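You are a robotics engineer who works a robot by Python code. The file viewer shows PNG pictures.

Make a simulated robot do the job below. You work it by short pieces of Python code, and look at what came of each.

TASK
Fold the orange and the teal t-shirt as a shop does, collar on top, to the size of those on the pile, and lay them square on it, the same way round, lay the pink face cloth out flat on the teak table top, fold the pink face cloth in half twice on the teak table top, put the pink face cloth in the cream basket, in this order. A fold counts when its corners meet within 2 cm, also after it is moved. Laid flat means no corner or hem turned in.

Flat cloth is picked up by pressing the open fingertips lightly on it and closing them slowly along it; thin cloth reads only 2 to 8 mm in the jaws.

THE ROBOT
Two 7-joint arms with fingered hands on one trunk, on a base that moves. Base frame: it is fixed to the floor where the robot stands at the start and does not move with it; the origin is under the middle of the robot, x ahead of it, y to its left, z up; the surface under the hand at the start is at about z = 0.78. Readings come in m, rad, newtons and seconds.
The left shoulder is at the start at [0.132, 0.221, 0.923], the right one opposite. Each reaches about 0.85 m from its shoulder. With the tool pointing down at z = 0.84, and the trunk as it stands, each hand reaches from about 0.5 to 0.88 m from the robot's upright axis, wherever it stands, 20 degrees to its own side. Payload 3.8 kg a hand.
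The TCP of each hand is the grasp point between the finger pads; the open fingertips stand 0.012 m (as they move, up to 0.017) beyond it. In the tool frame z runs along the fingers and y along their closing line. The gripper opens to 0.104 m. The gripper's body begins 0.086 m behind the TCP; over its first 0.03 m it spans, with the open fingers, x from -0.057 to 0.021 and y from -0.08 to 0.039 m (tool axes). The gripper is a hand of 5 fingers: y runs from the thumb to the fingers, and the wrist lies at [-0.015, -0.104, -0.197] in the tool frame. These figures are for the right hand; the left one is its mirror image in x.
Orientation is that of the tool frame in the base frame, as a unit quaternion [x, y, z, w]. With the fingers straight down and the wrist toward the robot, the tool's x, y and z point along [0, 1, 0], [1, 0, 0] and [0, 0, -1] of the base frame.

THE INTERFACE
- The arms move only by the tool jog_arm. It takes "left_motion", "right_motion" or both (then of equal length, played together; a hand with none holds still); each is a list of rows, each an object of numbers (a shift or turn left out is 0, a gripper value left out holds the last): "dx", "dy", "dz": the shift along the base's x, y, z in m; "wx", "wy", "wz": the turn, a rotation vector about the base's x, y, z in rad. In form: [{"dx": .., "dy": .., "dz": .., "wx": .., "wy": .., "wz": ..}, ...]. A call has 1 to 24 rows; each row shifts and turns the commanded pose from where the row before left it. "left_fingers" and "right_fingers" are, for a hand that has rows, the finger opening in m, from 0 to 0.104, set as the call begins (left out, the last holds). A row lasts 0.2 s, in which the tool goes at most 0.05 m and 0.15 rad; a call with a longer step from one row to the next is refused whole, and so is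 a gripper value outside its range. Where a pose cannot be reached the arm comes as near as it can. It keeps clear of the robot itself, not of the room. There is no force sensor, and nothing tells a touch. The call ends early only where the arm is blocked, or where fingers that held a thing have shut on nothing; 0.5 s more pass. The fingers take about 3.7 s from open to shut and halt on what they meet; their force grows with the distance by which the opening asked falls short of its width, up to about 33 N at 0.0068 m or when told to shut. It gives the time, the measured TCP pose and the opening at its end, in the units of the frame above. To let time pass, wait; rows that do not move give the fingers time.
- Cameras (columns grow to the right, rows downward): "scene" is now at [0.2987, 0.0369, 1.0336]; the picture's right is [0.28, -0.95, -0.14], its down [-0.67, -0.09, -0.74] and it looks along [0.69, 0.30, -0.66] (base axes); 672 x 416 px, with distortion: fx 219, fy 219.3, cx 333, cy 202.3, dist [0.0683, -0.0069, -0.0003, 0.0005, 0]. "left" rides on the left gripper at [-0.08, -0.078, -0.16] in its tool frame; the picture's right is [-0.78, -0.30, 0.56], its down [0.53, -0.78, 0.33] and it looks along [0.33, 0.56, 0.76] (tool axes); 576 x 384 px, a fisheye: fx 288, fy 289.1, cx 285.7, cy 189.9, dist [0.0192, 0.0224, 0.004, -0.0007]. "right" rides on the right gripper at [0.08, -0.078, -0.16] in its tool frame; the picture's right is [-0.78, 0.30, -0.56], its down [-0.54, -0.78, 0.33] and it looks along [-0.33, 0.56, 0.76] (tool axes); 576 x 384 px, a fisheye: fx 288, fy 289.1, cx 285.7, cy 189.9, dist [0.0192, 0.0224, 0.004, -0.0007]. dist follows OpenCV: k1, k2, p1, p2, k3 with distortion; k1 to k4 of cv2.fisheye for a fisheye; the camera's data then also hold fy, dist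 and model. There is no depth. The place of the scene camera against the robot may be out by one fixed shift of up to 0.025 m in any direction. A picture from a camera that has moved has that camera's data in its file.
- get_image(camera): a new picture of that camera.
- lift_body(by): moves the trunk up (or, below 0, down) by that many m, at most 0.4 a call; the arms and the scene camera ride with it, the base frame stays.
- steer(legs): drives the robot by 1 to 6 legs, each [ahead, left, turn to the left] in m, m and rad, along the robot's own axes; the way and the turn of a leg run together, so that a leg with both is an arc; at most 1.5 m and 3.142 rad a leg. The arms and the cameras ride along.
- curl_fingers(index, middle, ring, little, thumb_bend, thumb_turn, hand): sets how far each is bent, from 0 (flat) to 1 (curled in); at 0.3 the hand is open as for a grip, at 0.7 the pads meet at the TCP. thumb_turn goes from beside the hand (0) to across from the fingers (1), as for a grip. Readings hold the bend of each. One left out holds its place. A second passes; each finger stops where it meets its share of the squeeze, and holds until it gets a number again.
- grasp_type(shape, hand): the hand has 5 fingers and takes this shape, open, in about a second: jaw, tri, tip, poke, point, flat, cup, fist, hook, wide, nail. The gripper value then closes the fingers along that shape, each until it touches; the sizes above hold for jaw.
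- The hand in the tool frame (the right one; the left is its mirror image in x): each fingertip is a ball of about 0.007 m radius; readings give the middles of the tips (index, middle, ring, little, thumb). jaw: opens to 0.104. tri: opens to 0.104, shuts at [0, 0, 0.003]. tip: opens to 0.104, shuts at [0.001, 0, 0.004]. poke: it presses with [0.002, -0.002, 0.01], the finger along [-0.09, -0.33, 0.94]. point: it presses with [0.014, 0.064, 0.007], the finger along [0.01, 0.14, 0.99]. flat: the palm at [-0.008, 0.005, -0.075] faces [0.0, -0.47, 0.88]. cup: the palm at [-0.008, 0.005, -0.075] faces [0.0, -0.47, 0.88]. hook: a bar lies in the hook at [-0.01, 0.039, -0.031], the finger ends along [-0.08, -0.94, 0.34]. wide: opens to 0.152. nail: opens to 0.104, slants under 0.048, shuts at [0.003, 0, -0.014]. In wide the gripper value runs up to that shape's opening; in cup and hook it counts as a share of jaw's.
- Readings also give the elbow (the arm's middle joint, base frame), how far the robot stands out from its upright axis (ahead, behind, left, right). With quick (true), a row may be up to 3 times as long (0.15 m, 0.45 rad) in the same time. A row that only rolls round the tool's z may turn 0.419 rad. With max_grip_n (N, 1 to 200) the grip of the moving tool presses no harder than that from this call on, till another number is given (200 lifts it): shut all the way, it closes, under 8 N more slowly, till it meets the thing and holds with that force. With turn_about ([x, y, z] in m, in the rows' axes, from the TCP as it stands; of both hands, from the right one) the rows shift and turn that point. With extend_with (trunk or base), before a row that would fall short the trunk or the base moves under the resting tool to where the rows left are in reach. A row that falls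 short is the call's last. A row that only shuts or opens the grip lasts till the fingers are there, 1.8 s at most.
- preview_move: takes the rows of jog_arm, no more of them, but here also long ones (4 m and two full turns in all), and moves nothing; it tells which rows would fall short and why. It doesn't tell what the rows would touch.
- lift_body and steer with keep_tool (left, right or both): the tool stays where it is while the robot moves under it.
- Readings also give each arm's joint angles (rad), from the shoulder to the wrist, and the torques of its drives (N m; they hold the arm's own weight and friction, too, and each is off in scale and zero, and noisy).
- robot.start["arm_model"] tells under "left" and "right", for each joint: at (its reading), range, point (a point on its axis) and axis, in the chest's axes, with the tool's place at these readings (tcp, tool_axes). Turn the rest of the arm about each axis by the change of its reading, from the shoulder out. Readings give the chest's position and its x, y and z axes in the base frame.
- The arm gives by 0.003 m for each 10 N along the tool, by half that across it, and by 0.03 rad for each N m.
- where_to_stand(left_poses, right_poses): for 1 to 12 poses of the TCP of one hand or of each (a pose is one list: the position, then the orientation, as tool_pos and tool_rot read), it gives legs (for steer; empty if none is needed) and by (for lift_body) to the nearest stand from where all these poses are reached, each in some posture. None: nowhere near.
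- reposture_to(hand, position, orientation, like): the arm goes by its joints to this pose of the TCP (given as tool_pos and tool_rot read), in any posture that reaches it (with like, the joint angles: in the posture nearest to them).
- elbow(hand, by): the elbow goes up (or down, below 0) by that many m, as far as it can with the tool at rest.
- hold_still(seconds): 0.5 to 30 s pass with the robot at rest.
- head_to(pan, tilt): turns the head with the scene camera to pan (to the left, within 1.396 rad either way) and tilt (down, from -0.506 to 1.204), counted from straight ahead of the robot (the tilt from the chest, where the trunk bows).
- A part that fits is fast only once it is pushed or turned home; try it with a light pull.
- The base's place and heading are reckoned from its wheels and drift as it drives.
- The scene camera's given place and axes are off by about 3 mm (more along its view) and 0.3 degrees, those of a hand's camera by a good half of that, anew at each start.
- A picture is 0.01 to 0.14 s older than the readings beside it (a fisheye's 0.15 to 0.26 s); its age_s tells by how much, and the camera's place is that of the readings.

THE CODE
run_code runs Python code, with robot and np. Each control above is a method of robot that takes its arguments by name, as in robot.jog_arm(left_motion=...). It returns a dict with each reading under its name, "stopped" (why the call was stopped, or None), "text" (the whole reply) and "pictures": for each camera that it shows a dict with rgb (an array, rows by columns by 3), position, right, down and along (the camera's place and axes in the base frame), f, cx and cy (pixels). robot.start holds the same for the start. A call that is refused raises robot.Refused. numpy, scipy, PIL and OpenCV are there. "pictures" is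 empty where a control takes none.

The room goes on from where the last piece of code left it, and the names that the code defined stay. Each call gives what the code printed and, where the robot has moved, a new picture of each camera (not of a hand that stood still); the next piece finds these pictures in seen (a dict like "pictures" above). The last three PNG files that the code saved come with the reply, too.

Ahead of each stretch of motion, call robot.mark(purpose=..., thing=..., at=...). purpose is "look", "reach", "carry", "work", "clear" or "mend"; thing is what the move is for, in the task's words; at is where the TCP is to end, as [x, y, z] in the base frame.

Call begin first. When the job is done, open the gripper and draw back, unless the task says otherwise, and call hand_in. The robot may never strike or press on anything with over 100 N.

Request:
begin()

```text
The code runs in /workdir/runs/start0.
t: 0.0
left_tool_pos: [0.4032, 0.4022, 0.9978]
left_tool_rot: [0.705, 0.71, -0.001, 0.003]
left_finger_gap: 0.1037
left_shape: jaw
left_bend: [0.3, 0.3, 0.3, 0.3, 0.3, 0.97]
left_fingertips: [[-0.006, 0.0582, 0.003], [0.0107, 0.0586, 0.0043], [0.0287, 0.0606, 0.0001], [0.0432, 0.057, -0.0194], [-0.0003, -0.0592, 0.001]]
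left_joint angles: [-0.918, 1.447, 2.344, 2.047, 1.775, -1.838, 0.41]
left_joint torques: [3.43, 2.21, 4.71, -1.94, -0.32, 0.66, 0.0]
left_elbow: [0.113, 0.5141, 0.94]
right_tool_pos: [0.5601, -0.0054, 1.0988]
right_tool_rot: [0.71, 0.704, 0.001, 0.001]
right_finger_gap: 0.1037
right_shape: jaw
right_bend: [0.3, 0.3, 0.3, 0.3, 0.3, 0.97]
right_fingertips: [[0.0056, 0.058, 0.0026], [-0.0101, 0.059, 0.0041], [-0.0274, 0.0594, 0.0], [-0.0434, 0.058, -0.0188], [0.0003, -0.0588, 0.0013]]
right_joint angles: [2.738, 0.281, -1.365, 1.283, -1.573, 1.808, -2.128]
right_joint torques: [17.34, 1.36, 5.26, -2.08, -0.67, -0.59, 0.05]
right_elbow: [0.3448, -0.2739, 1.117]
trunk travel left (down, up): [-0.04, 0.417]
robot x, y, heading: [-0.0038, 0.0014, -0.005]
stands out: [0.63, 0.32, 0.58, 0.34]
chest position: [0.0964, 0.0002, 0.94]
chest axes: [[0.9004, -0.0001, -0.4351], [0.0, 1.0, -0.0001], [0.4351, 0.0001, 0.9004]]
head pan, tilt: [0.319, 0.304]
at 0 s; pictures: scene, right, left
```

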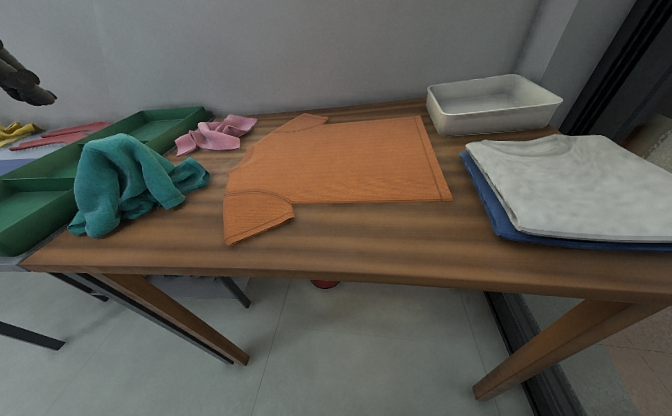

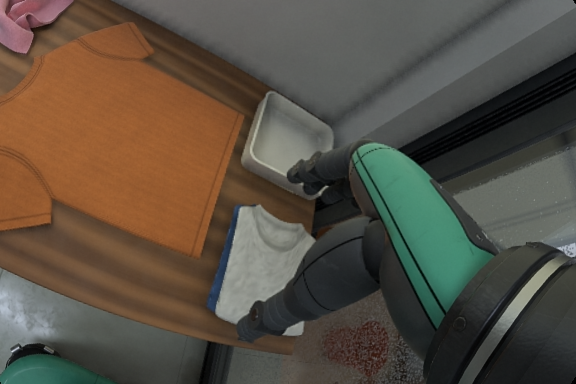

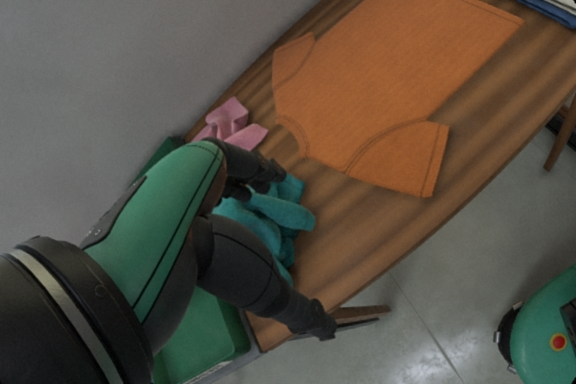

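```python
import cv2, json
from PIL import Image
print(robot.start.keys())
for k,v in robot.start['pictures'].items():
    print(k,{a:(b if a!='rgb' else b.shape) for a,b in v.items()})
print(robot.start['arm_model'])
print([m for m in dir(robot) if not m.startswith('_')])
```

```text
dict_keys(['stopped', 'text', 't', 'left_tool_pos', 'left_tool_rot', 'left_finger_gap', 'left_shape', 'left_bend', 'left_fingertips', 'left_joint angles', 'left_joint torques', 'left_elbow', 'right_tool_pos', 'right_tool_rot', 'right_finger_gap', 'right_shape', 'right_bend', 'right_fingertips', 'right_joint angles', 'right_joint torques', 'right_elbow', 'trunk travel left (down, up)', 'robot x, y, heading', 'stands out', 'chest position', 'chest axes', 'head pan, tilt', 'pictures', 'arm_model'])
scene {'position': array([0.2987, 0.0369, 1.0336]), 'right': array([ 0.2829, -0.9494, -0.1366]), 'down': array([-0.6707, -0.094 , -0.7357]), 'along': array([ 0.6857,  0.2997, -0.6634]), 'f': 219.0, 'cx': 333.0, 'cy': 202.3, 'fy': 219.3, 'dist': array([ 0.0683, -0.0069, -0.0003,  0.0005,  0.    ]), 'model': 'radial', 'age_s': 0.05, 'rgb': (416, 672, 3)}
right {'position': array([0.4825, 0.0752, 1.2582]), 'right': array([ 0.289 , -0.7786,  0.557 ]), 'down': array([-0.7789, -0.5295, -0.336 ]), 'along': array([ 0.5567, -0.3367, -0.7594]), 'f': 288.0, 'cx': 285.7, 'cy': 189.9, 'fy': 289.1, 'dist': array([ 0.0192,  0.0224,  0.004 , -0.0007]), 'model': 'fisheye', 'age_s': 0.174, 'rgb': (384, 576, 3)}
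left {'position': array([0.3249, 0.3214, 1.1578]), 'right': array([-0.2893, -0.7807, -0.5538]), 'down': array([-0.7805,  0.5274, -0.3358]), 'along': array([ 0.5542,  0.3351, -0.7619]), 'f': 288.0, 'cx': 285.7, 'cy': 189.9, 'fy': 289.1, 'dist': array([ 0.0192,  0.0224,  0.004 , -0.0007]), 'model': 'fisheye', 'age_s': 0.198, 'rgb': (384, 576, 3)}
{'left': {'at': [-0.91874, 1.44723, 2.34363, 2.0471, 1.77483, -1.83783, 0.41033], 'range': [[-1.15192, 2.96706], [-0.40143, 2.56563], [-2.56563, 2.56563], [0.03491, 2.51327], [-2.86234, 2.86234], [-2.00713, 2.00713], [-3.00197, 3.00197]], 'point': [[0.0396, 0.152, 0.0001], [0.0396, 0.221, 0.0002], [0.031, 0.3079, -0.0064], [0.0151, 0.5134, 0.0075], [0.0323, 0.5011, 0.1145], [0.0702, 0.4171, 0.3176], [0.1191, 0.4172, 0.2925]], 'axis': [[0.0001, -1.0, -0.0001], [0.6071, 0.0001, -0.7947], [0.098, -0.9924, 0.0747], [0.9852, 0.0861, -0.1482], [-0.1699, 0.3767, -0.9106], [-0.1775, -0.9207, -0.3477], [-0.8901, -0.0005, 0.4558]], 'slides': [False, False, False, False, False, False, False], 'tcp': [0.2503, 0.4019, 0.1859], 'tool_axes': [[-0.0047, 1.0, -0.0081], [0.8996, 0.0077, 0.4366], [0.4366, -0.0053, -0.8996]]}, 'right': {'at': [2.73895, 0.2803, -1.36432, 1.28299, -1.57307, 1.80868, -2.12738], 'range': [[-1.15192, 2.96706], [-0.40143, 2.56563], [-2.56563, 2.56563], [0.03491, 2.51327], [-2.86234, 2.86234], [-2.00713, 2.00713], [-3.00197, 3.00197]], 'point': [[0.0396, -0.1522, 0.0001], [0.0396, -0.2212, 0.0001], [0.0726, -0.2454, 0.0776], [0.147, -0.2742, 0.2681], [0.1613, -0.2035, 0.3499], [0.1674, -0.0199, 0.4763], [0.2164, -0.0201, 0.4514]], 'axis': [[0.0001, -1.0, -0.0001], [0.9202, 0.0001, -0.3916], [0.3763, -0.2767, 0.8842], [-0.9228, -0.1971, 0.331], [0.0275, 0.8233, 0.5669], [-0.3821, 0.5327, -0.7551], [0.8912, -0.0037, -0.4536]],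 'slides': [False, False, False, False, False, False, False], 'tcp': [0.3479, -0.0055, 0.3449], 'tool_axes': [[0.0057, 1.0, 0.003], [0.8986, -0.0064, 0.4388], [0.4388, 0.0002, -0.8986]]}}
['Refused', 'start']
at 0 s; pictures: none, as the robot has not moved
```

```python
from scipy.spatial.transform import Rotation as Rot
def proj(cam,P):
    P=np.asarray(P,float); sh=P.shape[:-1]; P=P.reshape(-1,3)-cam['position']
    x=P@cam['right']; y=P@cam['down']; z=P@cam['along']
    d=cam['dist']
    if cam['model']=='fisheye':
        r=np.hypot(x,y); th=np.arctan2(r,z)
        td=th*(1+d[0]*th**2+d[1]*th**4+d[2]*th**6+d[3]*th**8)
        s=td/np.maximum(r,1e-9); u=x*s; v=y*s
        bad=th>1.5
    else:
        zz=np.maximum(z,1e-6); a=x/zz;b=y/zz;r2=a*a+b*b
        k=1+d[0]*r2+d[1]*r2**2+d[4]*r2**3
        u=a*k+2*d[2]*a*b+d[3]*(r2+2*a*a); v=b*k+d[2]*(r2+2*b*b)+2*d[3]*a*b
        bad=(z<=0)|(r2>5.5)
    U=u*cam['f']+cam['cx'];V=v*cam['fy']+cam['cy']
    U[bad]=-1e4;V[bad]=-1e4
    return np.stack([U,V],-1).reshape(sh+(2,))
def ray(cam,uv):
    uv=np.asarray(uv,float).reshape(-1,1,2)
    K=np.array([[cam['f'],0,cam['cx']],[0,cam['fy'],cam['cy']],[0,0,1]])
    if cam['model']=='fisheye':
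        n=cv2.fisheye.undistortPoints(uv,K,np.array(cam['dist'],float))
    else:
        n=cv2.undistortPointsIter(uv,K,np.array(cam['dist'],float),None,None,(3,100,1e-9))
    n=n.reshape(-1,2)
    D=n[:,:1]*cam['right']+n[:,1:]*cam['down']+cam['along']
    return D/np.linalg.norm(D,axis=1,keepdims=True)
def onz(cam,uv,z):
    D=ray(cam,uv); t=(z-cam['position'][2])/D[:,2]
    return cam['position']+D*t[:,None]
def tri(cams,uvs):
    A=np.zeros((3,3));b=np.zeros(3);L=[]
    for c,uv in zip(cams,uvs):
        d=ray(c,uv)[0];M=np.eye(3)-np.outer(d,d);A+=M;b+=M@c['position'];L.append((M,c['position']))
    p=np.linalg.solve(A,b)
    return p,[round(float(np.linalg.norm(M@(p-o))),4) for M,o in L]
ZT=0.78
def top(cam,z=None,xr=(0.25,1.05),yr=(-0.6,0.9),res=0.001,grid=0.05,name=None,pts=None):
    z=ZT if z is None else z
    xs=np.arange(xr[1],xr[0],-res); ys=np.arange(yr[1],yr[0],-res)
    X,Y=np.meshgrid(xs,ys,indexing='ij')
    uv=proj(cam,np.stack([X,Y,np.full_like(X,z)],-1)).astype(np.float32)
    im=cv2.remap(cam['rgb'],uv[...,0],uv[...,1],cv2.INTER_CUBIC)
    im=np.ascontiguousarray(im)
    if grid:
        ov=im.copy()
        for x in np.arange(np.ceil(xr[0]/grid)*grid,xr[1],grid):
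            r=int(round((xr[1]-x)/res)); cv2.line(ov,(0,r),(im.shape[1],r),(255,255,255),1)
        for y in np.arange(np.ceil(yr[0]/grid)*grid,yr[1],grid):
            c=int(round((yr[1]-y)/res)); cv2.line(ov,(c,0),(c,im.shape[0]),(255,255,255),1)
        im=cv2.addWeighted(im,0.8,ov,0.2,0)
        for x in np.arange(np.ceil(xr[0]/grid)*grid,xr[1],grid):
            r=int(round((xr[1]-x)/res)); cv2.putText(im,'%.2f'%x,(0,r+4),0,0.4,(255,255,0),1)
        for y in np.arange(np.ceil(yr[0]/grid)*grid,yr[1],grid):
            c=int(round((yr[1]-y)/res)); cv2.putText(im,'%.2f'%y,(c-16,10),0,0.4,(255,255,0),1)
    if pts is not None:
        for p in pts:
            cv2.circle(im,(int(round((yr[1]-p[1])/res)),int(round((xr[1]-p[0])/res))),3,(255,0,255),-1)
    if name: Image.fromarray(im).save(name)
    return im
def big(cam,name,s=2,box=None):
    im=cam['rgb']
    if box: im=im[box[1]:box[3],box[0]:box[2]]
    Image.fromarray(cv2.resize(im,None,fx=s,fy=s,interpolation=cv2.INTER_CUBIC)).save(name)
P0=robot.start['pictures']
for k in P0: top(P0[k],name=k+'_top.png')
```

```text
at 0 s; pictures: scene_top.png, right_top.png, left_top.png
```

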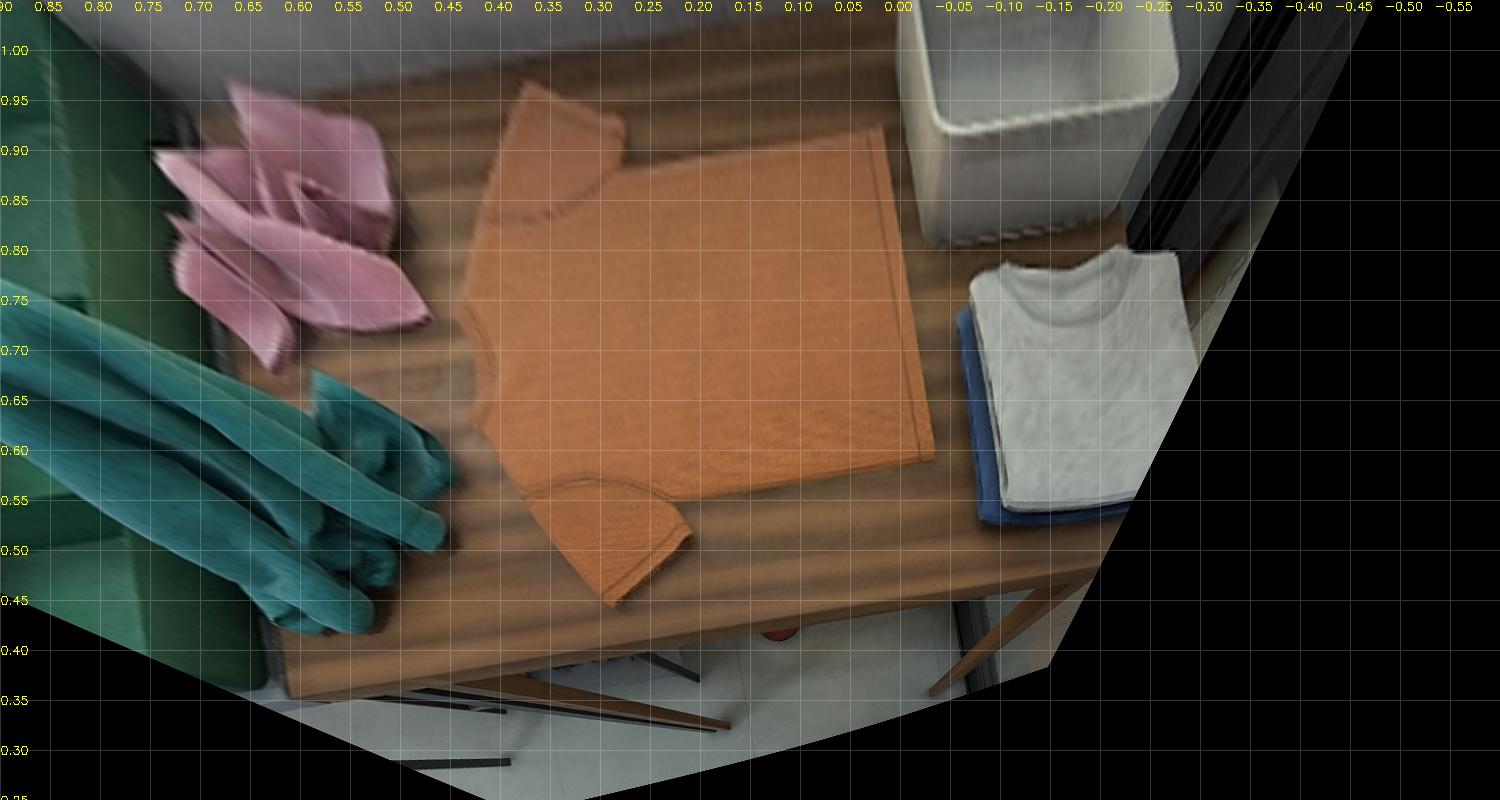

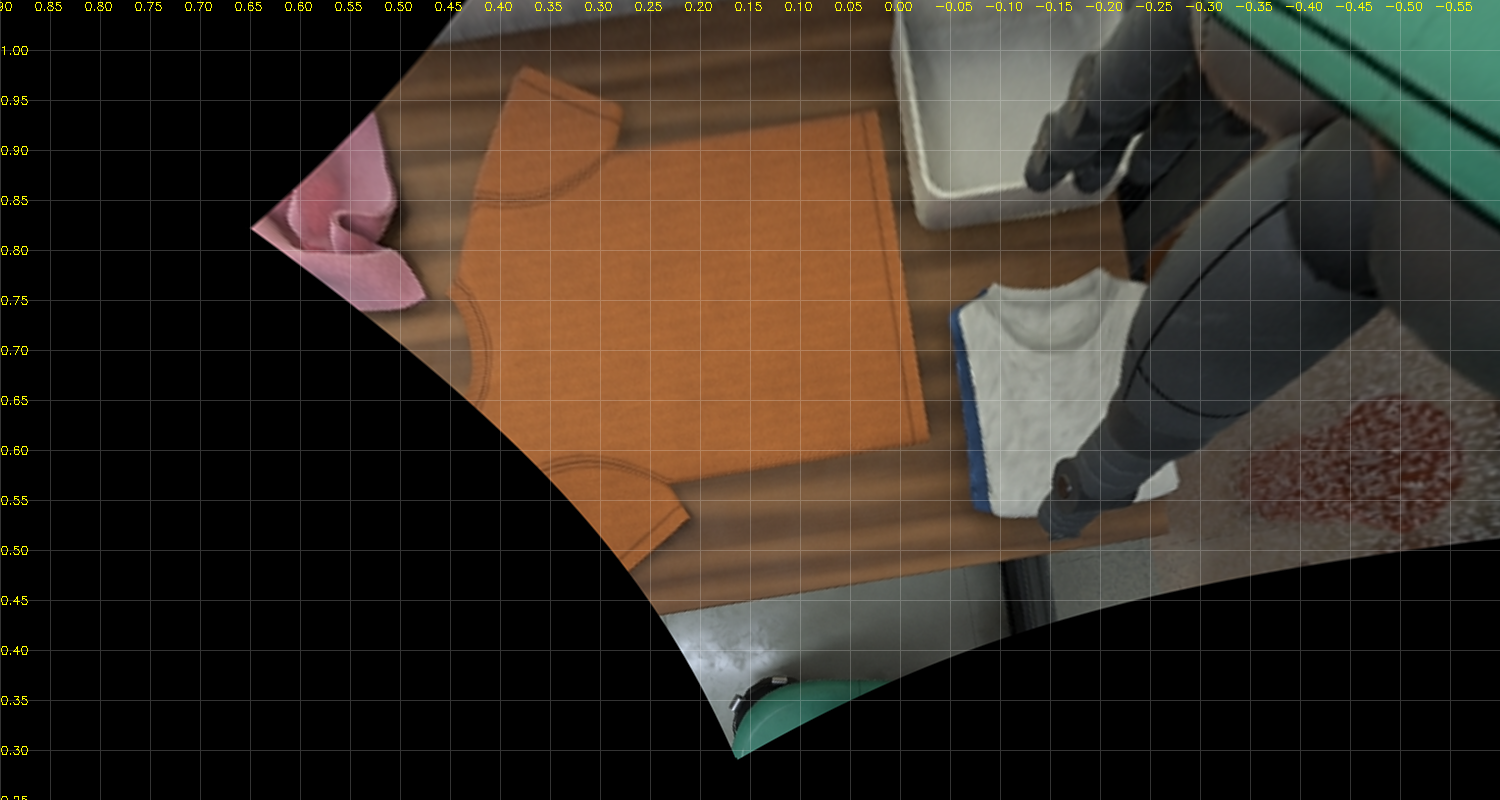

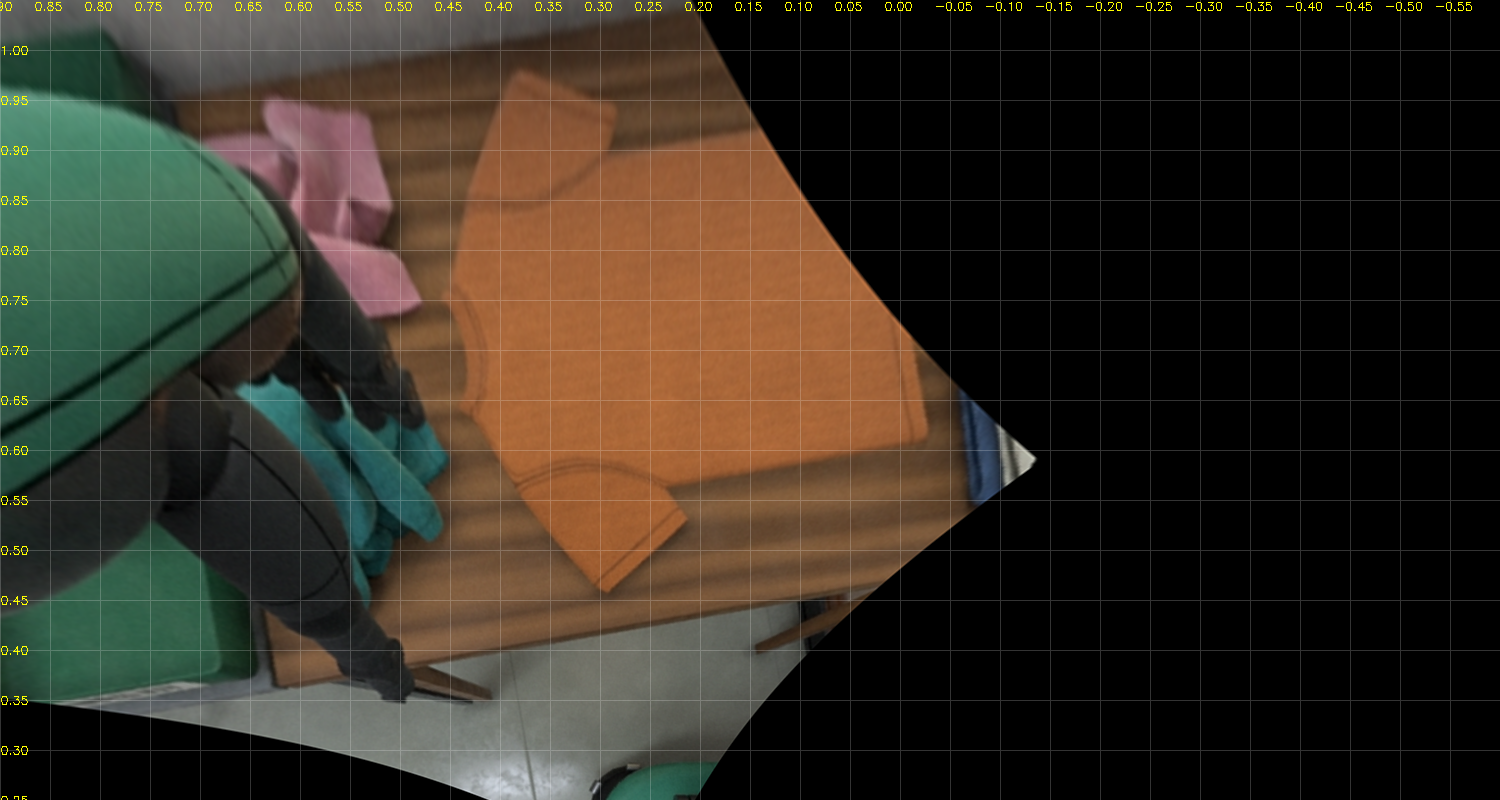

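```python
big(P0['scene'],'a.png',2.5);big(P0['right'],'b.png',2.5);big(P0['left'],'c.png',2.5)
```

```text
at 0 s; pictures: a.png, b.png, c.png
```

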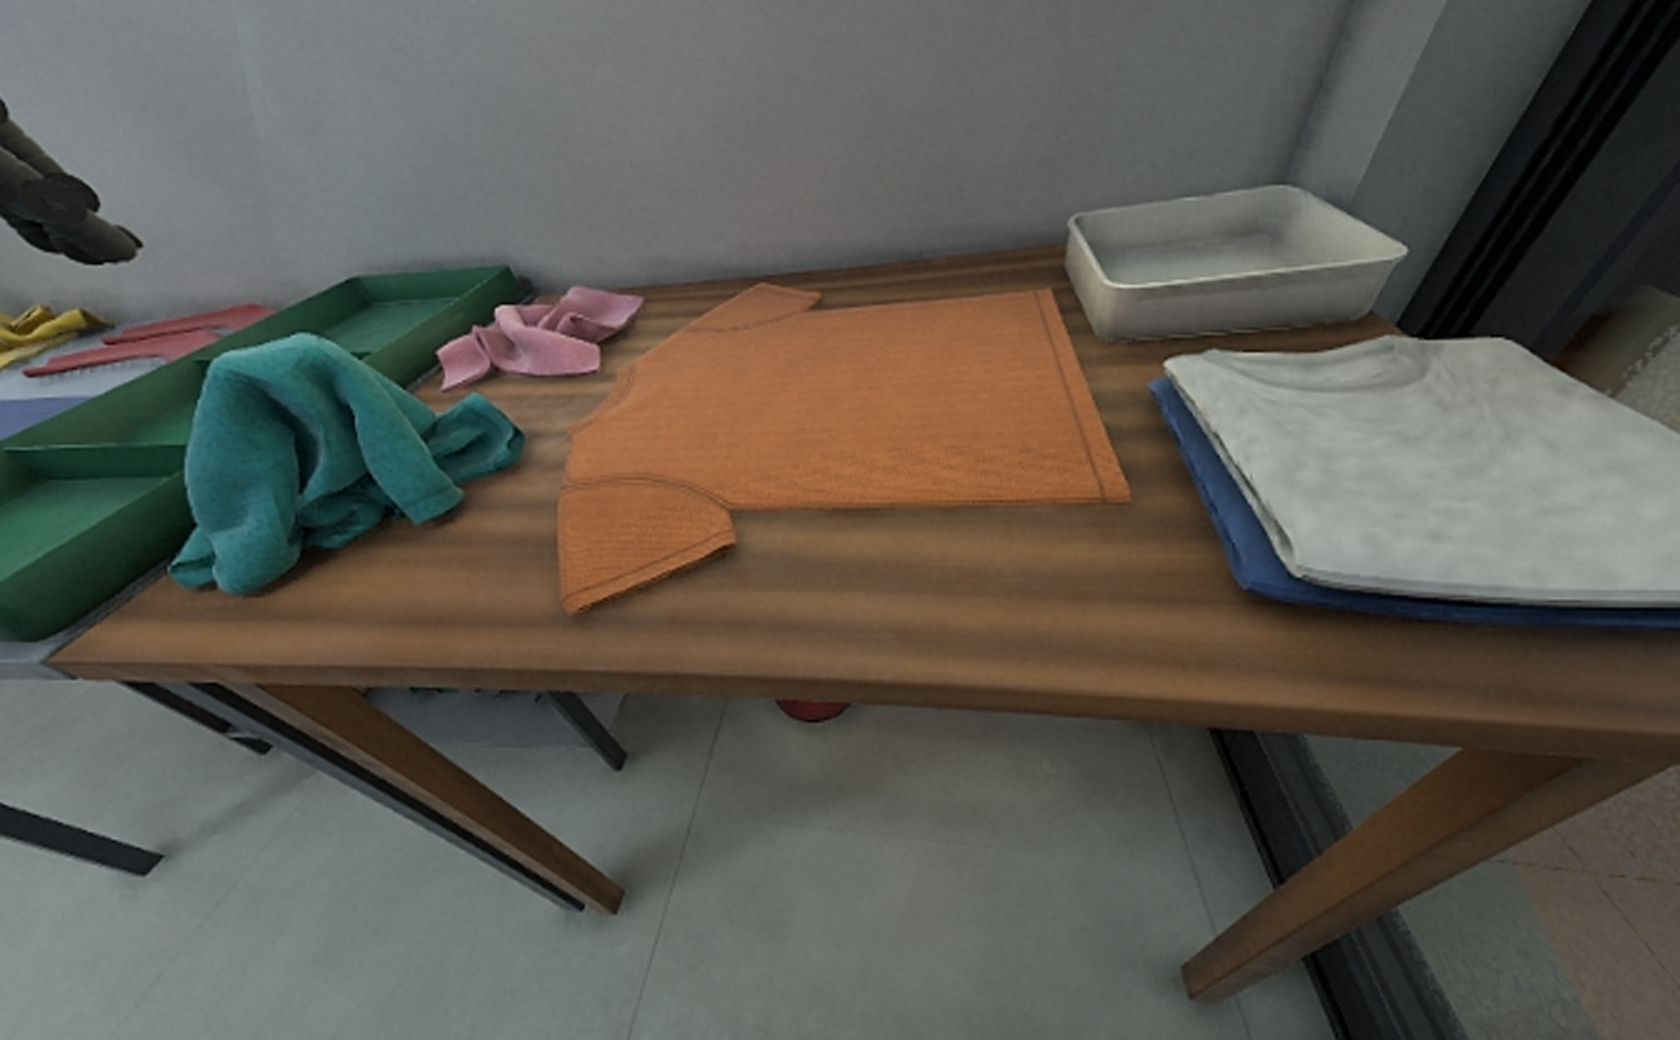

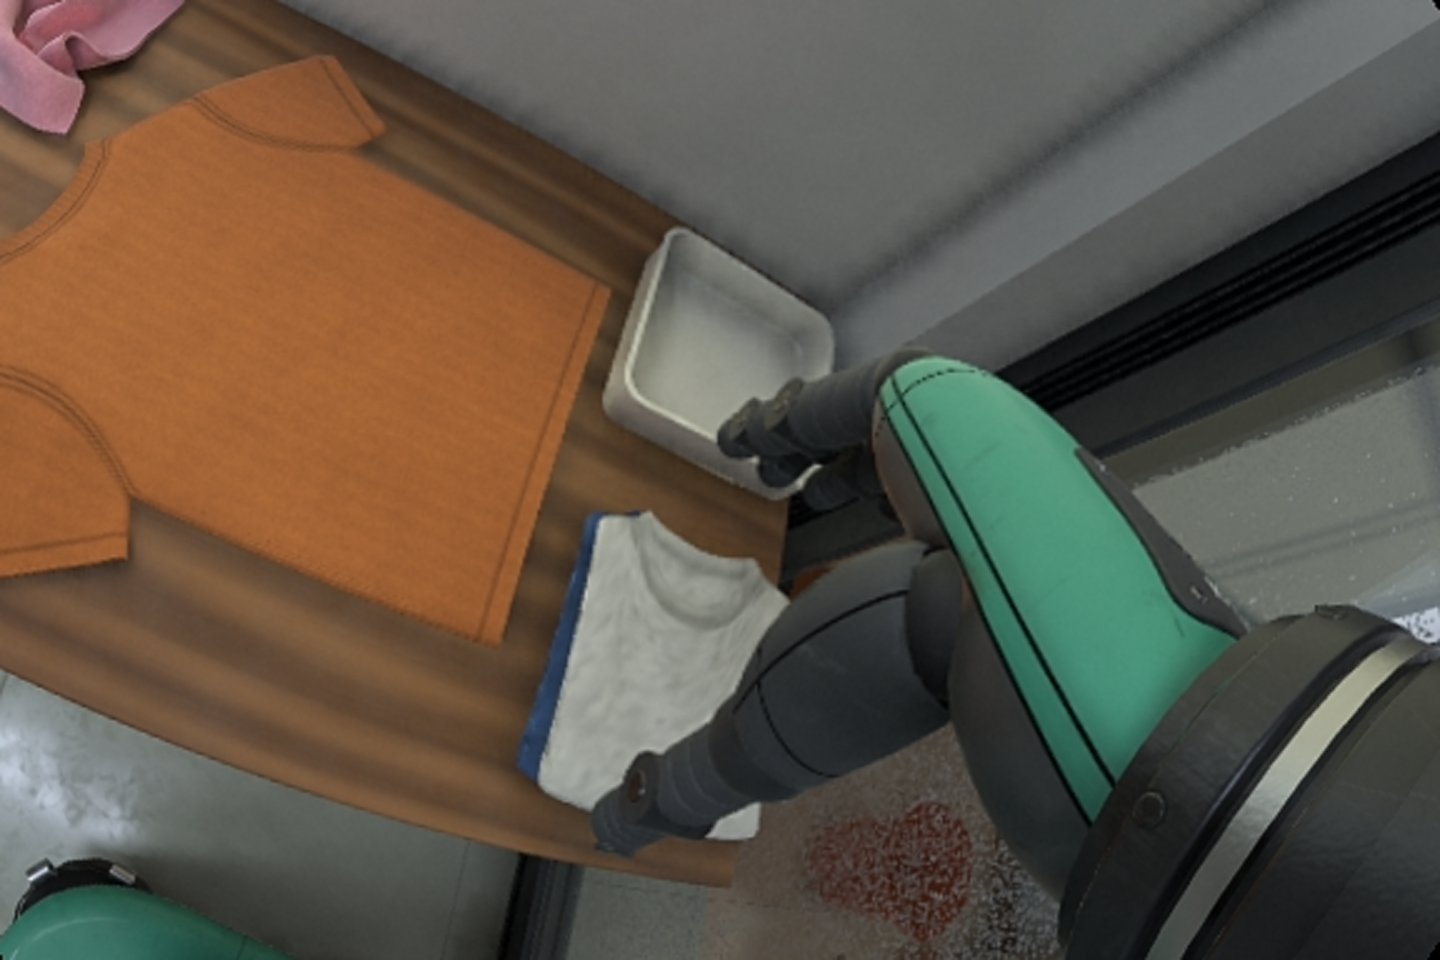

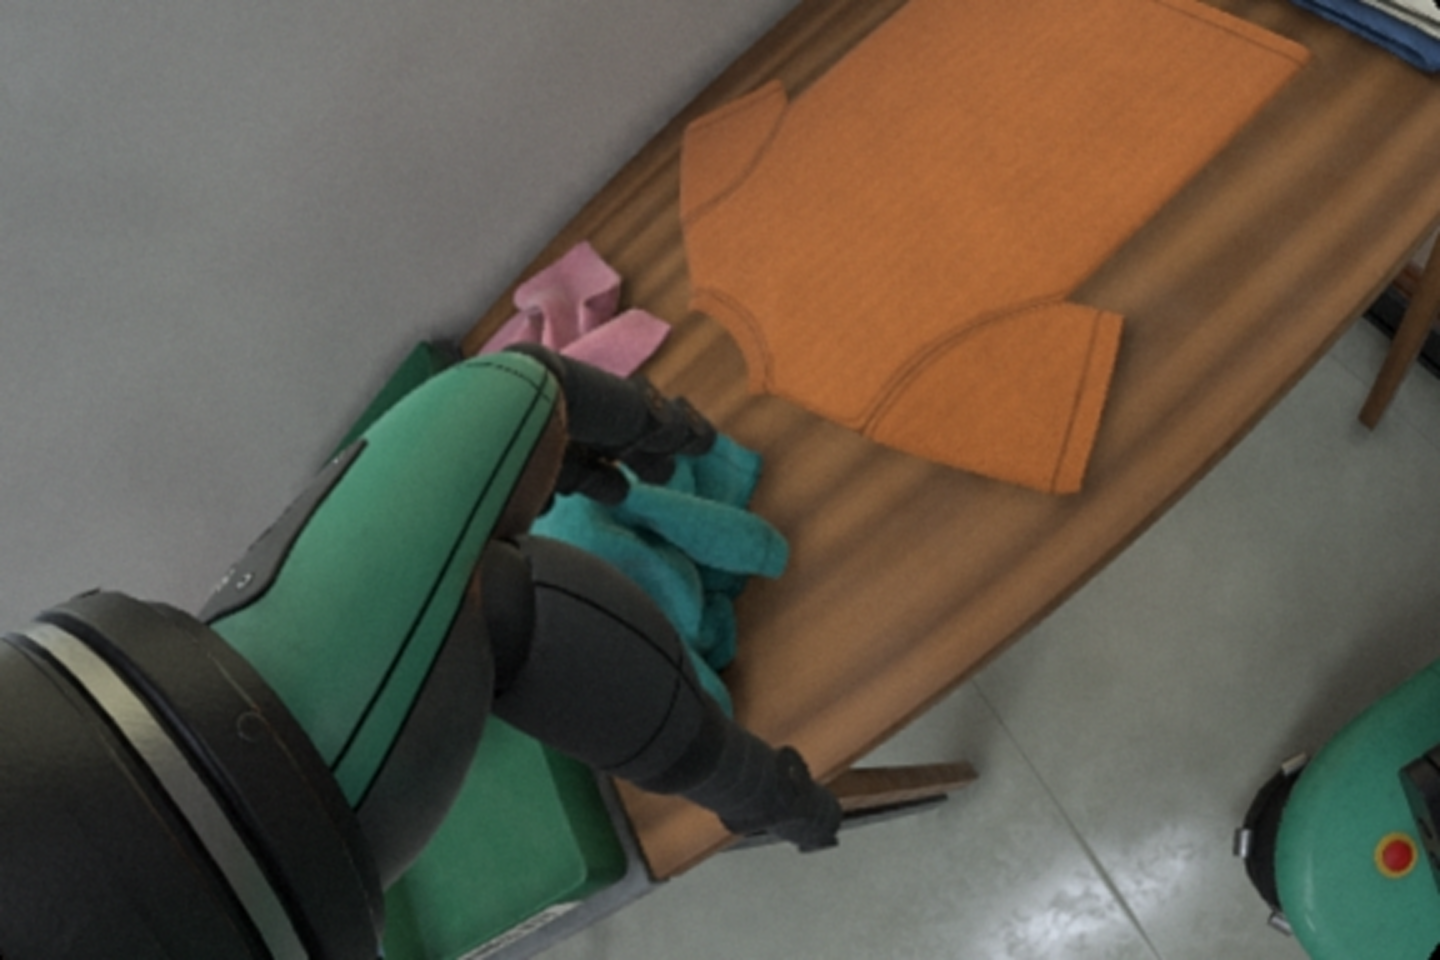

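```python
def px(u,v,s=2.5): return ((u+0.5)/s-0.5,(v+0.5)/s-0.5)
obs={ # scene,right,left
'hem_near':[(1131,501),(501,645),(1310,53)],
'hem_far':[(1051,289),(611,290),None],
'slv_near_lo':[(735,543),(127,558),(1123,315)],
'slv_near_hi':[(570,614),None,(1079,492)],
'slv_far_hi':[(762,283),(332,55),(685,127)],
'slv_far_lo':[(823,294),(385,129),(780,79)],
'neck_far':[None,(87,143),(690,305)],
'pit_near':[(732,509),(133,497),(1066,302)],
'pink':[(599,371),(67,133),(671,327)],
}
for k,(s,r,l) in obs.items():
    if r and l:
        print(k,tri([P0['right'],P0['left']],[px(*r),px(*l)]))
    else:
        c='right' if r else 'left'
        print(k,onz(P0[c],px(*(r or l)),0.783))
from scipy.optimize import least_squares
W={}
for k,(s,r,l) in obs.items():
    ps=[onz(P0[c],px(*p),0.783)[0] for c,p in (('right',r),('left',l)) if p]
    W[k]=np.mean(ps,0); print(k,np.round(ps,4))
def res(d):
    c=dict(P0['scene']);c['position']=c['position']+d
    return np.concatenate([proj(c,W[k])-px(*o[0]) for k,o in obs.items() if o[0]])
s=least_squares(res,np.zeros(3));print(s.x,s.fun.round(1))
```

```text
hem_near (array([ 0.6150775 , -0.03069581,  0.77491271]), [0.0017, 0.0017])
hem_far [[0.93615077 0.02386735 0.783     ]]
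slv_near_lo (array([0.53349746, 0.21145094, 0.77627968]), [0.0002, 0.0002])
slv_near_hi [[0.45600305 0.29321813 0.783     ]]
slv_far_hi (array([1.00110037, 0.38708841, 0.7654954 ]), [0.0017, 0.0017])
slv_far_lo (array([0.94815974, 0.28180639, 0.7747748 ]), [0.0004, 0.0004])
neck_far (array([0.76147873, 0.45841812, 0.77354546]), [0.0001, 0.0001])
pit_near (array([0.56785196, 0.23244535, 0.76957194]), [0.0009, 0.0009])
pink (array([0.76158218, 0.48406898, 0.76734066]), [0.0003, 0.0003])
hem_near [[ 0.6115 -0.0298  0.783 ]
 [ 0.6104 -0.0225  0.783 ]]
hem_far [[0.9362 0.0239 0.783 ]]
slv_near_lo [[0.5327 0.2094 0.783 ]
 [0.53   0.2135 0.783 ]]
slv_near_hi [[0.456  0.2932 0.783 ]]
slv_far_hi [[0.9808 0.3743 0.783 ]
 [0.9736 0.3853 0.783 ]]
slv_far_lo [[0.9398 0.2779 0.783 ]
 [0.9354 0.2829 0.783 ]]
neck_far [[0.756  0.4509 0.783 ]
 [0.7508 0.4551 0.783 ]]
pit_near [[0.5662 0.2287 0.783 ]
 [0.5586 0.2351 0.783 ]]
pink [[0.7529 0.4713 0.783 ]
 [0.7438 0.4773 0.783 ]]
[0.0153891  0.00762187 0.00244681] [-0.8 -1.8  0.4 -0.2  1.9  0.2 -0.5  1.4 -1.   0.3 -0.2  0.5 -0.2  0.1
 -0.1 -0.3]
at 0 s; pictures: none, as the robot has not moved
```

```python
import time
AM=robot.start['arm_model']
def rodr(a,t):
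    K=np.array([[0,-a[2],a[1]],[a[2],0,-a[0]],[-a[1],a[0],0]])
    return np.eye(3)+np.sin(t)*K+(1-np.cos(t))*K@K
ARM={h:dict(at=np.array(AM[h]['at']),rg=np.array(AM[h]['range']),pt=np.array(AM[h]['point']),ax=np.array([np.array(a)/np.linalg.norm(a) for a in AM[h]['axis']]),tcp=np.array(AM[h]['tcp']),T=np.array(AM[h]['tool_axes']).T) for h in ('left','right')}
def fk(h,q,chest):
    A=ARM[h];cp,cR=chest
    R=cR.copy();p=cp.copy();ax=[];pt=[]
    for i in range(7):
        ax.append(R@A['ax'][i]);pt.append(R@A['pt'][i]+p)
        Ri=rodr(A['ax'][i],q[i]-A['at'][i])
        p=p+R@(A['pt'][i]-Ri@A['pt'][i]);R=R@Ri
    return R@A['tcp']+p,R@A['T'],np.array(ax),np.array(pt)
def chest_of(r): return np.array(r['chest position']),np.array(r['chest axes']).T
def ik(h,P,Rd,q0,chest,it=60):
    q=np.array(q0,float);rg=ARM[h]['rg']
    for k in range(it):
        p,R,ax,pt=fk(h,q,chest)
        e=np.r_[P-p,0.3*Rot.from_matrix(Rd@R.T).as_rotvec()]
        if np.linalg.norm(e)<3e-4: break
        J=np.vstack([np.cross(ax,p-pt).T,0.3*ax.T])
        w=np.ones(7)
        for _ in range(3):
            Jw=J*w
            dq=w*(Jw.T@np.linalg.solve(Jw@Jw.T+1e-4*np.eye(6),e))
            hit=((q+dq<rg[:,0]+0.03)&(dq<0))|((q+dq>rg[:,1]-0.03)&(dq>0))
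            if not (hit&(w>0.01)).any(): break
            w[hit]=0.005
        n=np.abs(dq).max()
        if n>0.3: dq*=0.3/n
        q=np.clip(q+dq,rg[:,0]+0.03,rg[:,1]-0.03)
    return q,np.linalg.norm(e),pt
R0=np.array([[0,1,0],[1,0,0],[0,0,-1.]]).T
def RZ(a): return Rot.from_euler('z',a,degrees=True).as_matrix()
S=robot.start
ch0=chest_of(S)
for h in ('left','right'):
    p,R,ax,pt=fk(h,S[h+'_joint angles'],ch0);print(p,S[h+'_tool_pos']);print(pt.round(3))
DS=np.array([0.017,0.007,-0.004])
sc=dict(P0['scene']);sc['position']=sc['position']+np.array([0.0154,0.0076,0.0024])
for nm,s_,r_ in [('white near-left',(1295,572),(540,785)),('white far-left',(1165,362),(600,517)),('neckL',(1212,351),(648,512)),('neckR',(1393,337),(753,560)),('blue nl',(1238,583),(518,765)),('blue fl',(1149,385),(590,515)),('bask rim nl',(1110,283),(630,388)),('bask rim fl',(1072,218),(672,230))]:
    print(nm,tri([sc,P0['right']],[px(*s_),px(*r_)]))
```

```text
[0.40248591 0.40217266 0.9987239 ] [0.4032, 0.4022, 0.9978]
[[0.132 0.152 0.923]
 [0.132 0.221 0.923]
 [0.122 0.308 0.921]
 [0.113 0.514 0.94 ]
 [0.175 0.501 1.029]
 [0.297 0.417 1.196]
 [0.331 0.417 1.152]]
[ 0.56016695 -0.00559044  1.09871524] [0.5601, -0.0054, 1.0988]
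[[ 0.132 -0.152  0.923]
 [ 0.132 -0.221  0.923]
 [ 0.196 -0.245  0.978]
 [ 0.346 -0.274  1.117]
 [ 0.394 -0.204  1.185]
 [ 0.455 -0.02   1.296]
 [ 0.488 -0.02   1.252]]
white near-left (array([ 0.53316746, -0.08209042,  0.81160358]), [0.0014, 0.0014])
white far-left (array([ 0.71897815, -0.04825416,  0.81643703]), [0.0004, 0.0004])
neckL (array([ 0.74821258, -0.08234815,  0.80917746]), [0.0001, 0.0001])
neckR (array([ 0.76246477, -0.18237454,  0.80982113]), [0.0009, 0.0009])
blue nl (array([ 0.54165255, -0.06934868,  0.79065329]), [0.0022, 0.0022])
blue fl (array([ 0.72856971, -0.04593116,  0.79275939]), [0.0008, 0.0008])
bask rim nl (array([ 0.81500512, -0.01828136,  0.83516688]), [0.0031, 0.0031])
bask rim fl (array([0.99745535, 0.01156972, 0.83061122]), [0.0007, 0.0007])
at 0 s; pictures: none, as the robot has not moved
```

```python
rng=np.random.default_rng(0)
def RY(a): return Rot.from_euler('y',a,degrees=True).as_matrix()
def RX(a): return Rot.from_euler('x',a,degrees=True).as_matrix()
def reach(h,P,R,chest,seeds):
    for q0 in seeds:
        q,e,pt=ik(h,np.array(P),R,q0,chest,40)
        if e<1e-3: return q,pt
    return None,None
qL=np.array(S['left_joint angles']);qR=np.array(S['right_joint angles'])
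rg=ARM['left']['rg']
seeds=[qL]+[rng.uniform(rg[:,0],rg[:,1]) for _ in range(5)]
t=time.time()
for yaw in (0,-45,-90,45):
    print('yaw',yaw)
    for x in np.arange(0.95,0.25,-0.05):
        s=''
        for y in np.arange(0.5,-0.21,-0.1):
            q,pt=reach('left',[x,y,0.79],RZ(yaw)@R0,ch0,seeds)
            s+=(' %.2f'%pt[3][2] if q is not None else '   . ')
        print('%.2f'%x,s)
print(time.time()-t)
```

```text
yaw 0
0.95    .    .    .    .    .    .    .    . 
0.90    .    .    .    .    .    .    .    . 
0.85    .    .  0.95 0.98   .    .    .    . 
0.80    .  0.94 0.94 1.00 1.04 1.00   .    . 
0.75  0.94 0.94 0.94 0.94   .  1.03 1.01   . 
0.70  0.94 0.94 0.94 0.94 0.94 1.02 0.92   . 
0.65  0.93 0.93 0.94 0.94 0.94   .    .  1.03
0.60  0.93 0.93 0.94 0.94 0.94   .    .    . 
0.55  0.93 0.93 0.93 0.94 0.94   .    .    . 
0.50  0.92 0.93 0.93 0.93 0.94   .    .    . 
0.45  0.92 0.92   .    .    .    .    .    . 
0.40  0.91 0.91   .    .    .    .    .    . 
0.35  0.89   .    .    .    .    .    .    . 
0.30  0.87   .    .    .    .    .    .    . 
yaw -45
0.95    .    .    .    .    .    .    .    . 
0.90    .    .    .    .    .    .    .    . 
0.85    .    .    .    .    .    .    .    . 
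0.80    .    .    .  1.00   .  0.95   .    . 
0.75    .  0.95 0.94 0.94   .    .    .    . 
0.70    .  0.94 0.94 0.94 0.94   .    .  0.95
0.65  0.94 0.94 0.94 0.94 0.94   .    .    . 
0.60  0.93 0.93 0.93 0.94 0.94 0.95 0.88   . 
0.55  0.93 0.93 0.93 0.94 0.94 0.93   .    . 
0.50  0.92 0.93 0.93 0.93 0.94 0.94   .    . 
0.45  0.92 0.92 0.93 0.93 0.94 0.94   .    . 
0.40  0.91 0.91 0.93   .    .    .    .    . 
0.35  0.89 0.89   .    .    .    .    .    . 
0.30  0.87 0.87   .    .    .    .    .    . 
yaw -90
0.95    .    .    .    .    .    .    .    . 
0.90    .    .    .    .    .    .    .    . 
0.85    .    .    .    .    .    .    .    . 
0.80    .    .    .    .    .    .    .    . 
0.75    .    .    .    .    .    .    .    . 
0.70    .    .  1.00 1.03 0.89 0.90   .    . 
0.65    .  0.94 0.94 0.94 0.94   .    .    . 
0.60  0.95 0.94 0.94 0.94 0.95   .  1.04 1.04
0.55  0.93 0.93 0.93 0.94 0.94 0.94   .  1.07
0.50  0.93 0.93 0.93 0.93 0.94 0.95   .    . 
0.45  0.93 0.93 0.93 0.93 0.94 0.94   .    . 
0.40  0.92 0.92 0.93 0.93 0.94 0.95   .    . 
0.35  0.91 0.92 0.92   .    .  0.95   .    . 
0.30  0.92 0.92 0.92   .    .    .    .    . 
yaw 45
0.95    .    .    .    .    .    .    .    . 
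0.90    .    .    .    .    .    .    .    . 
0.85    .    .    .    .    .    .    .    . 
0.80    .  0.95 0.85   .  0.98   .    .    . 
0.75  0.94 0.94 0.94 0.91   .  1.00   .    . 
0.70  0.94 0.94 0.94 0.95 0.91 0.95   .    . 
0.65  0.93 0.94 0.94 0.94 0.94 0.99 1.04   . 
0.60  0.93 0.93 0.93 0.94 0.97   .  1.06   . 
0.55  0.93 0.93 0.93 0.94   .    .    .    . 
0.50  0.92 0.93 0.93 0.97 1.00   .    .    . 
0.45  0.93 0.93   .    .  1.01   .    .    . 
0.40  0.92   .    .    .    .    .    .    . 
0.35    .    .    .    .    .    .    .    . 
0.30    .    .    .    .    .    .    .    . 
19.12160348892212
at 0 s; pictures: none, as the robot has not moved
```

```python
ZT=0.777
print('edge',onz(P0['left'],[px(655,878),px(1000,640),px(1330,345)],ZT))
print('edge r',onz(P0['right'],[px(5,668),px(400,825),px(728,884),px(786,505),px(280,0),px(660,215)],ZT))
print('edge s',onz(sc,[px(50,662),px(800,683),px(1600,728),px(1375,315),px(540,297),px(1060,245)],ZT))
print('door floor',onz(sc,[px(1210,732),px(1335,1035)],0.0),onz(P0['right'],[px(520,858),px(500,955)],0.0))
print('legs',onz(sc,[px(615,910),px(1190,1000),px(580,908),px(150,873)],0.0))
top(P0['right'],z=0.81,xr=(0.45,0.85),yr=(-0.35,0.05),res=0.0005,name='a.png')
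top(sc,z=0.81,xr=(0.45,0.85),yr=(-0.35,0.05),res=0.0005,name='b.png')
```

```text
edge [[0.36580959 0.6254749  0.777     ]
 [0.41025827 0.3683523  0.777     ]
 [0.44668675 0.12836675 0.777     ]]
edge r [[ 0.4363159   0.23972133  0.777     ]
 [ 0.47352447 -0.01860275  0.777     ]
 [ 0.51939939 -0.26831044  0.777     ]
 [ 0.85336189 -0.21661621  0.777     ]
 [ 1.01190982  0.46881823  0.777     ]
 [ 1.06989954  0.02173368  0.777     ]]
edge s [[ 0.36897292  0.62459958  0.777     ]
 [ 0.44620646  0.13960486  0.777     ]
 [ 0.5008921  -0.17599834  0.777     ]
 [ 0.86626341 -0.2170476   0.777     ]
 [ 0.95488608  0.71993848  0.777     ]
 [ 1.07895559  0.01711272  0.777     ]]
door floor [[ 0.91601258 -0.31849755  0.        ]
 [ 0.55223815 -0.377828    0.        ]] [[ 0.48874467 -0.38700179  0.        ]
 [ 0.31367168 -0.4165893   0.        ]]
legs [[ 0.40814024  0.59128836  0.        ]
 [ 0.53519624 -0.22767947  0.        ]
 [ 0.39653869  0.65069322  0.        ]
 [ 0.26260634  1.47955926  0.        ]]
at 0 s; pictures: a.png, b.png
```

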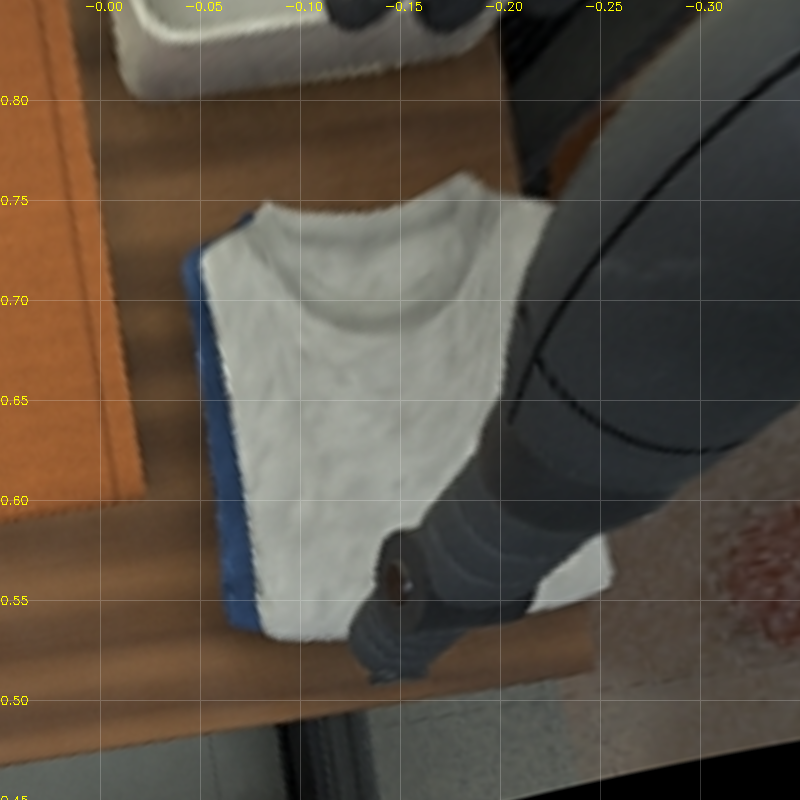

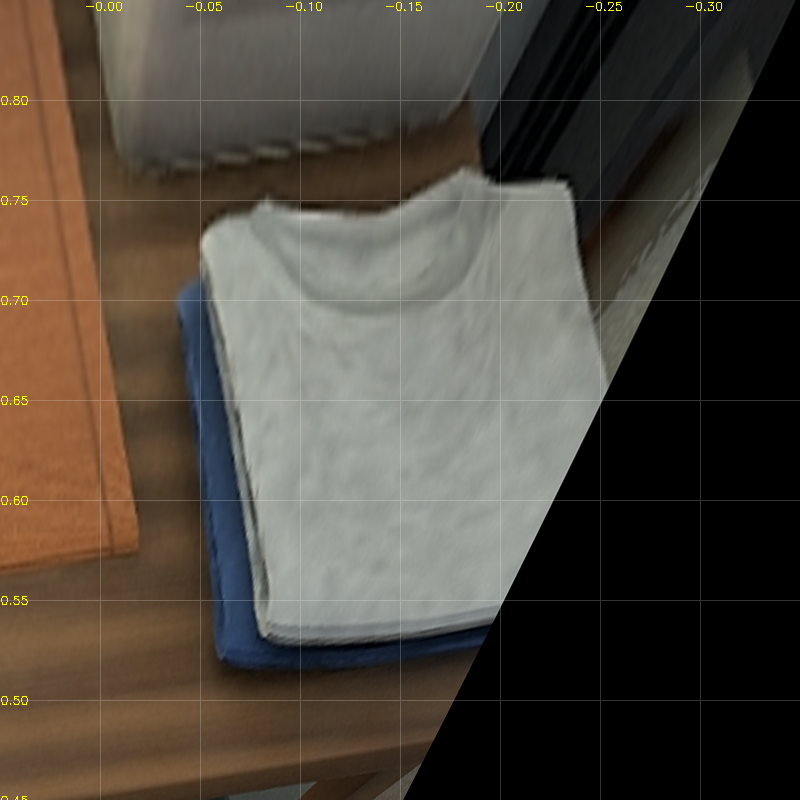

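```python
def show(r):
    for k in ['stopped','t','left_tool_pos','left_tool_rot','left_finger_gap','left_joint angles','left_elbow','right_tool_pos','right_tool_rot','right_finger_gap','right_joint angles','right_elbow','trunk travel left (down, up)','robot x, y, heading','stands out','chest position','chest axes','head pan, tilt']:
        if k in r: print(k,r[k])
robot.mark(purpose='reach',thing='orange t-shirt',at=[0.92,0.39,0.79])
r=robot.lift_body(by=0.15,keep_tool='both');show(r)
```

```text
stopped None
t 3.0
left_tool_pos [0.4037, 0.402, 0.9969]
left_tool_rot [0.703, 0.711, -0.002, 0.003]
left_finger_gap 0.1037
left_joint angles [-1.161, 1.239, 1.676, 2.265, 1.484, -1.257, 0.398]
left_elbow [-0.003, 0.507, 1.0972]
right_tool_pos [0.5607, -0.0052, 1.0977]
right_tool_rot [0.709, 0.705, 0.0, 0.001]
right_finger_gap 0.1037
right_joint angles [2.238, 0.408, -1.616, 1.581, -1.726, 1.464, -1.955]
right_elbow [0.311, -0.3099, 1.2371]
trunk travel left (down, up) [-0.19, 0.267]
robot x, y, heading [-0.0038, 0.0014, -0.005]
stands out [0.63, 0.32, 0.57, 0.37]
chest position [0.0242, 0.0002, 1.1157]
chest axes [[0.9827, -0.0001, -0.1853], [0.0, 1.0, -0.0001], [0.1853, 0.0001, 0.9827]]
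head pan, tilt [0.319, 0.304]
at 3 s; pictures: scene
```

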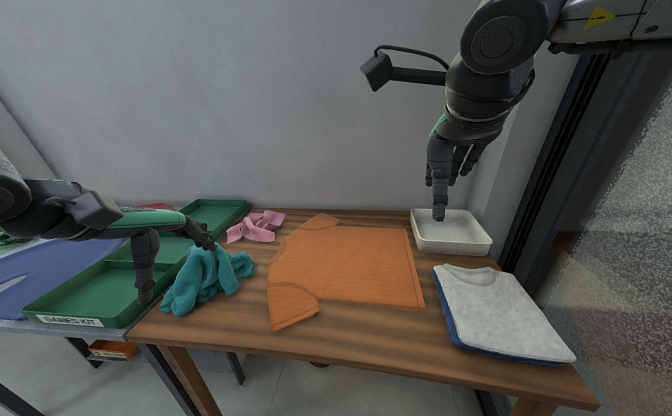

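```python
S1=r;ch1=chest_of(r);P1=seen['scene']
print({k:v for k,v in P1.items() if k!='rgb'})
DS=np.array([0.0154,0.0076,0.0024])
def fix(c,d=None):
    c=dict(c);c['position']=c['position']+(DS if d is None else d);return c
top(fix(P1),z=0.78,xr=(0.3,1.1),yr=(-0.35,0.8),name='a.png',pts=list(W.values()))
top(fix(P1),z=0.81,xr=(0.45,0.85),yr=(-0.35,0.05),res=0.0005,name='b.png')
seeds=[np.array(r['left_joint angles']),np.array([0.5,0.5,0,1.3,0,0.5,0]),np.array([0.3,0.8,0.8,1.5,1.5,-1,0]),np.array([2.2,0.4,1.6,1.6,1.7,-1.46,1.95])]
for yaw in (0,-45,-90):
    print('yaw',yaw)
    for x in np.arange(0.85,0.25,-0.05):
        s=''
        for y in np.arange(0.5,-0.21,-0.1):
            q,pt=reach('left',[x,y,0.79],RZ(yaw)@R0,ch1,seeds)
            s+=(' %.2f'%pt[3][2] if q is not None else '   . ')
        print('%.2f'%x,s)
```

```text
{'position': array([0.195 , 0.037 , 1.2589]), 'right': array([ 0.3087, -0.9494, -0.0581]), 'down': array([-0.4557, -0.094 , -0.8851]), 'along': array([ 0.8349,  0.2997, -0.4617]), 'f': 219.0, 'cx': 333.0, 'cy': 202.3, 'fy': 219.3, 'dist': array([ 0.0683, -0.0069, -0.0003,  0.0005,  0.    ]), 'model': 'radial', 'age_s': 0.044}
yaw 0
0.85    .    .    .    .    .    .    .    . 
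0.80    .    .    .    .    .    .    .    . 
0.75    .    .  0.99 0.97 0.98   .    .    . 
0.70  1.03 0.98 0.95 0.92 0.92 0.95   .    . 
0.65  1.14 1.14 1.14 1.15 0.88 0.90 0.95   . 
0.60  1.12 1.13 1.14 1.15 0.85 0.87 0.91   . 
0.55  1.11 1.11 1.13 1.14 0.83 0.85 0.88 0.97
0.50  1.10 1.10 1.11 1.13 1.15 0.84 0.90 0.91
0.45  1.08 1.09 1.10 1.13 1.15 0.82 0.84 0.89
0.40  1.07 1.07 1.09 1.12 1.15 0.82 0.84 0.90
0.35  1.05 1.05   .    .    .  0.93 0.82 0.86
0.30  1.04 1.04   .    .    .    .  0.82 0.85
yaw -45
0.85    .    .    .    .    .    .    .    . 
0.80    .    .    .    .    .    .    .    . 
0.75    .    .    .    .    .    .    .    . 
0.70    .    .  1.03 1.03 1.02 1.03   .    . 
0.65    .  1.02 1.01 1.02 1.00 1.00 1.02   . 
0.60  1.00 1.13 1.14 1.15 1.02 0.98 1.00 1.00
0.55  1.12 1.12 1.13 1.14 1.15 1.05 1.00 0.98
0.50  1.11 1.11 1.11 1.13 1.15 1.06 1.00 0.98
0.45  1.10 1.09 1.10 1.12 1.14 1.09 1.01 0.96
0.40  1.08 1.08 1.09 1.11 1.13 0.89 1.04 0.92
0.35  1.07 1.07 1.07 1.09   .  1.10 1.00 0.93
0.30  1.05 1.05 1.05   .    .    .  0.96 0.97
yaw -90
0.85    .    .    .    .    .    .    .    . 
0.80    .    .    .    .    .    .    .    . 
0.75    .    .    .    .    .    .    .    . 
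0.70    .    .    .    .    .    .    .    . 
0.65    .    .    .  1.03 1.04   .    .    . 
0.60    .    .  0.98 0.96 0.95 0.99 1.08   . 
0.55    .  1.05 1.14 1.15 1.03 1.09 1.05 1.00
0.50  1.01 1.13 1.13 1.14 1.15 1.09 1.14 0.95
0.45  1.12 1.12 1.12 1.13 1.15 1.07 1.13 1.15
0.40  1.11 1.10 1.11 1.12 1.14 1.07 1.15 1.18
0.35  1.09 1.09 1.09 1.11 1.13 1.15 0.91 0.91
0.30  1.08 1.07 1.08 1.09 1.12 1.15 0.88 0.91
at 3 s; pictures: a.png, b.png
```

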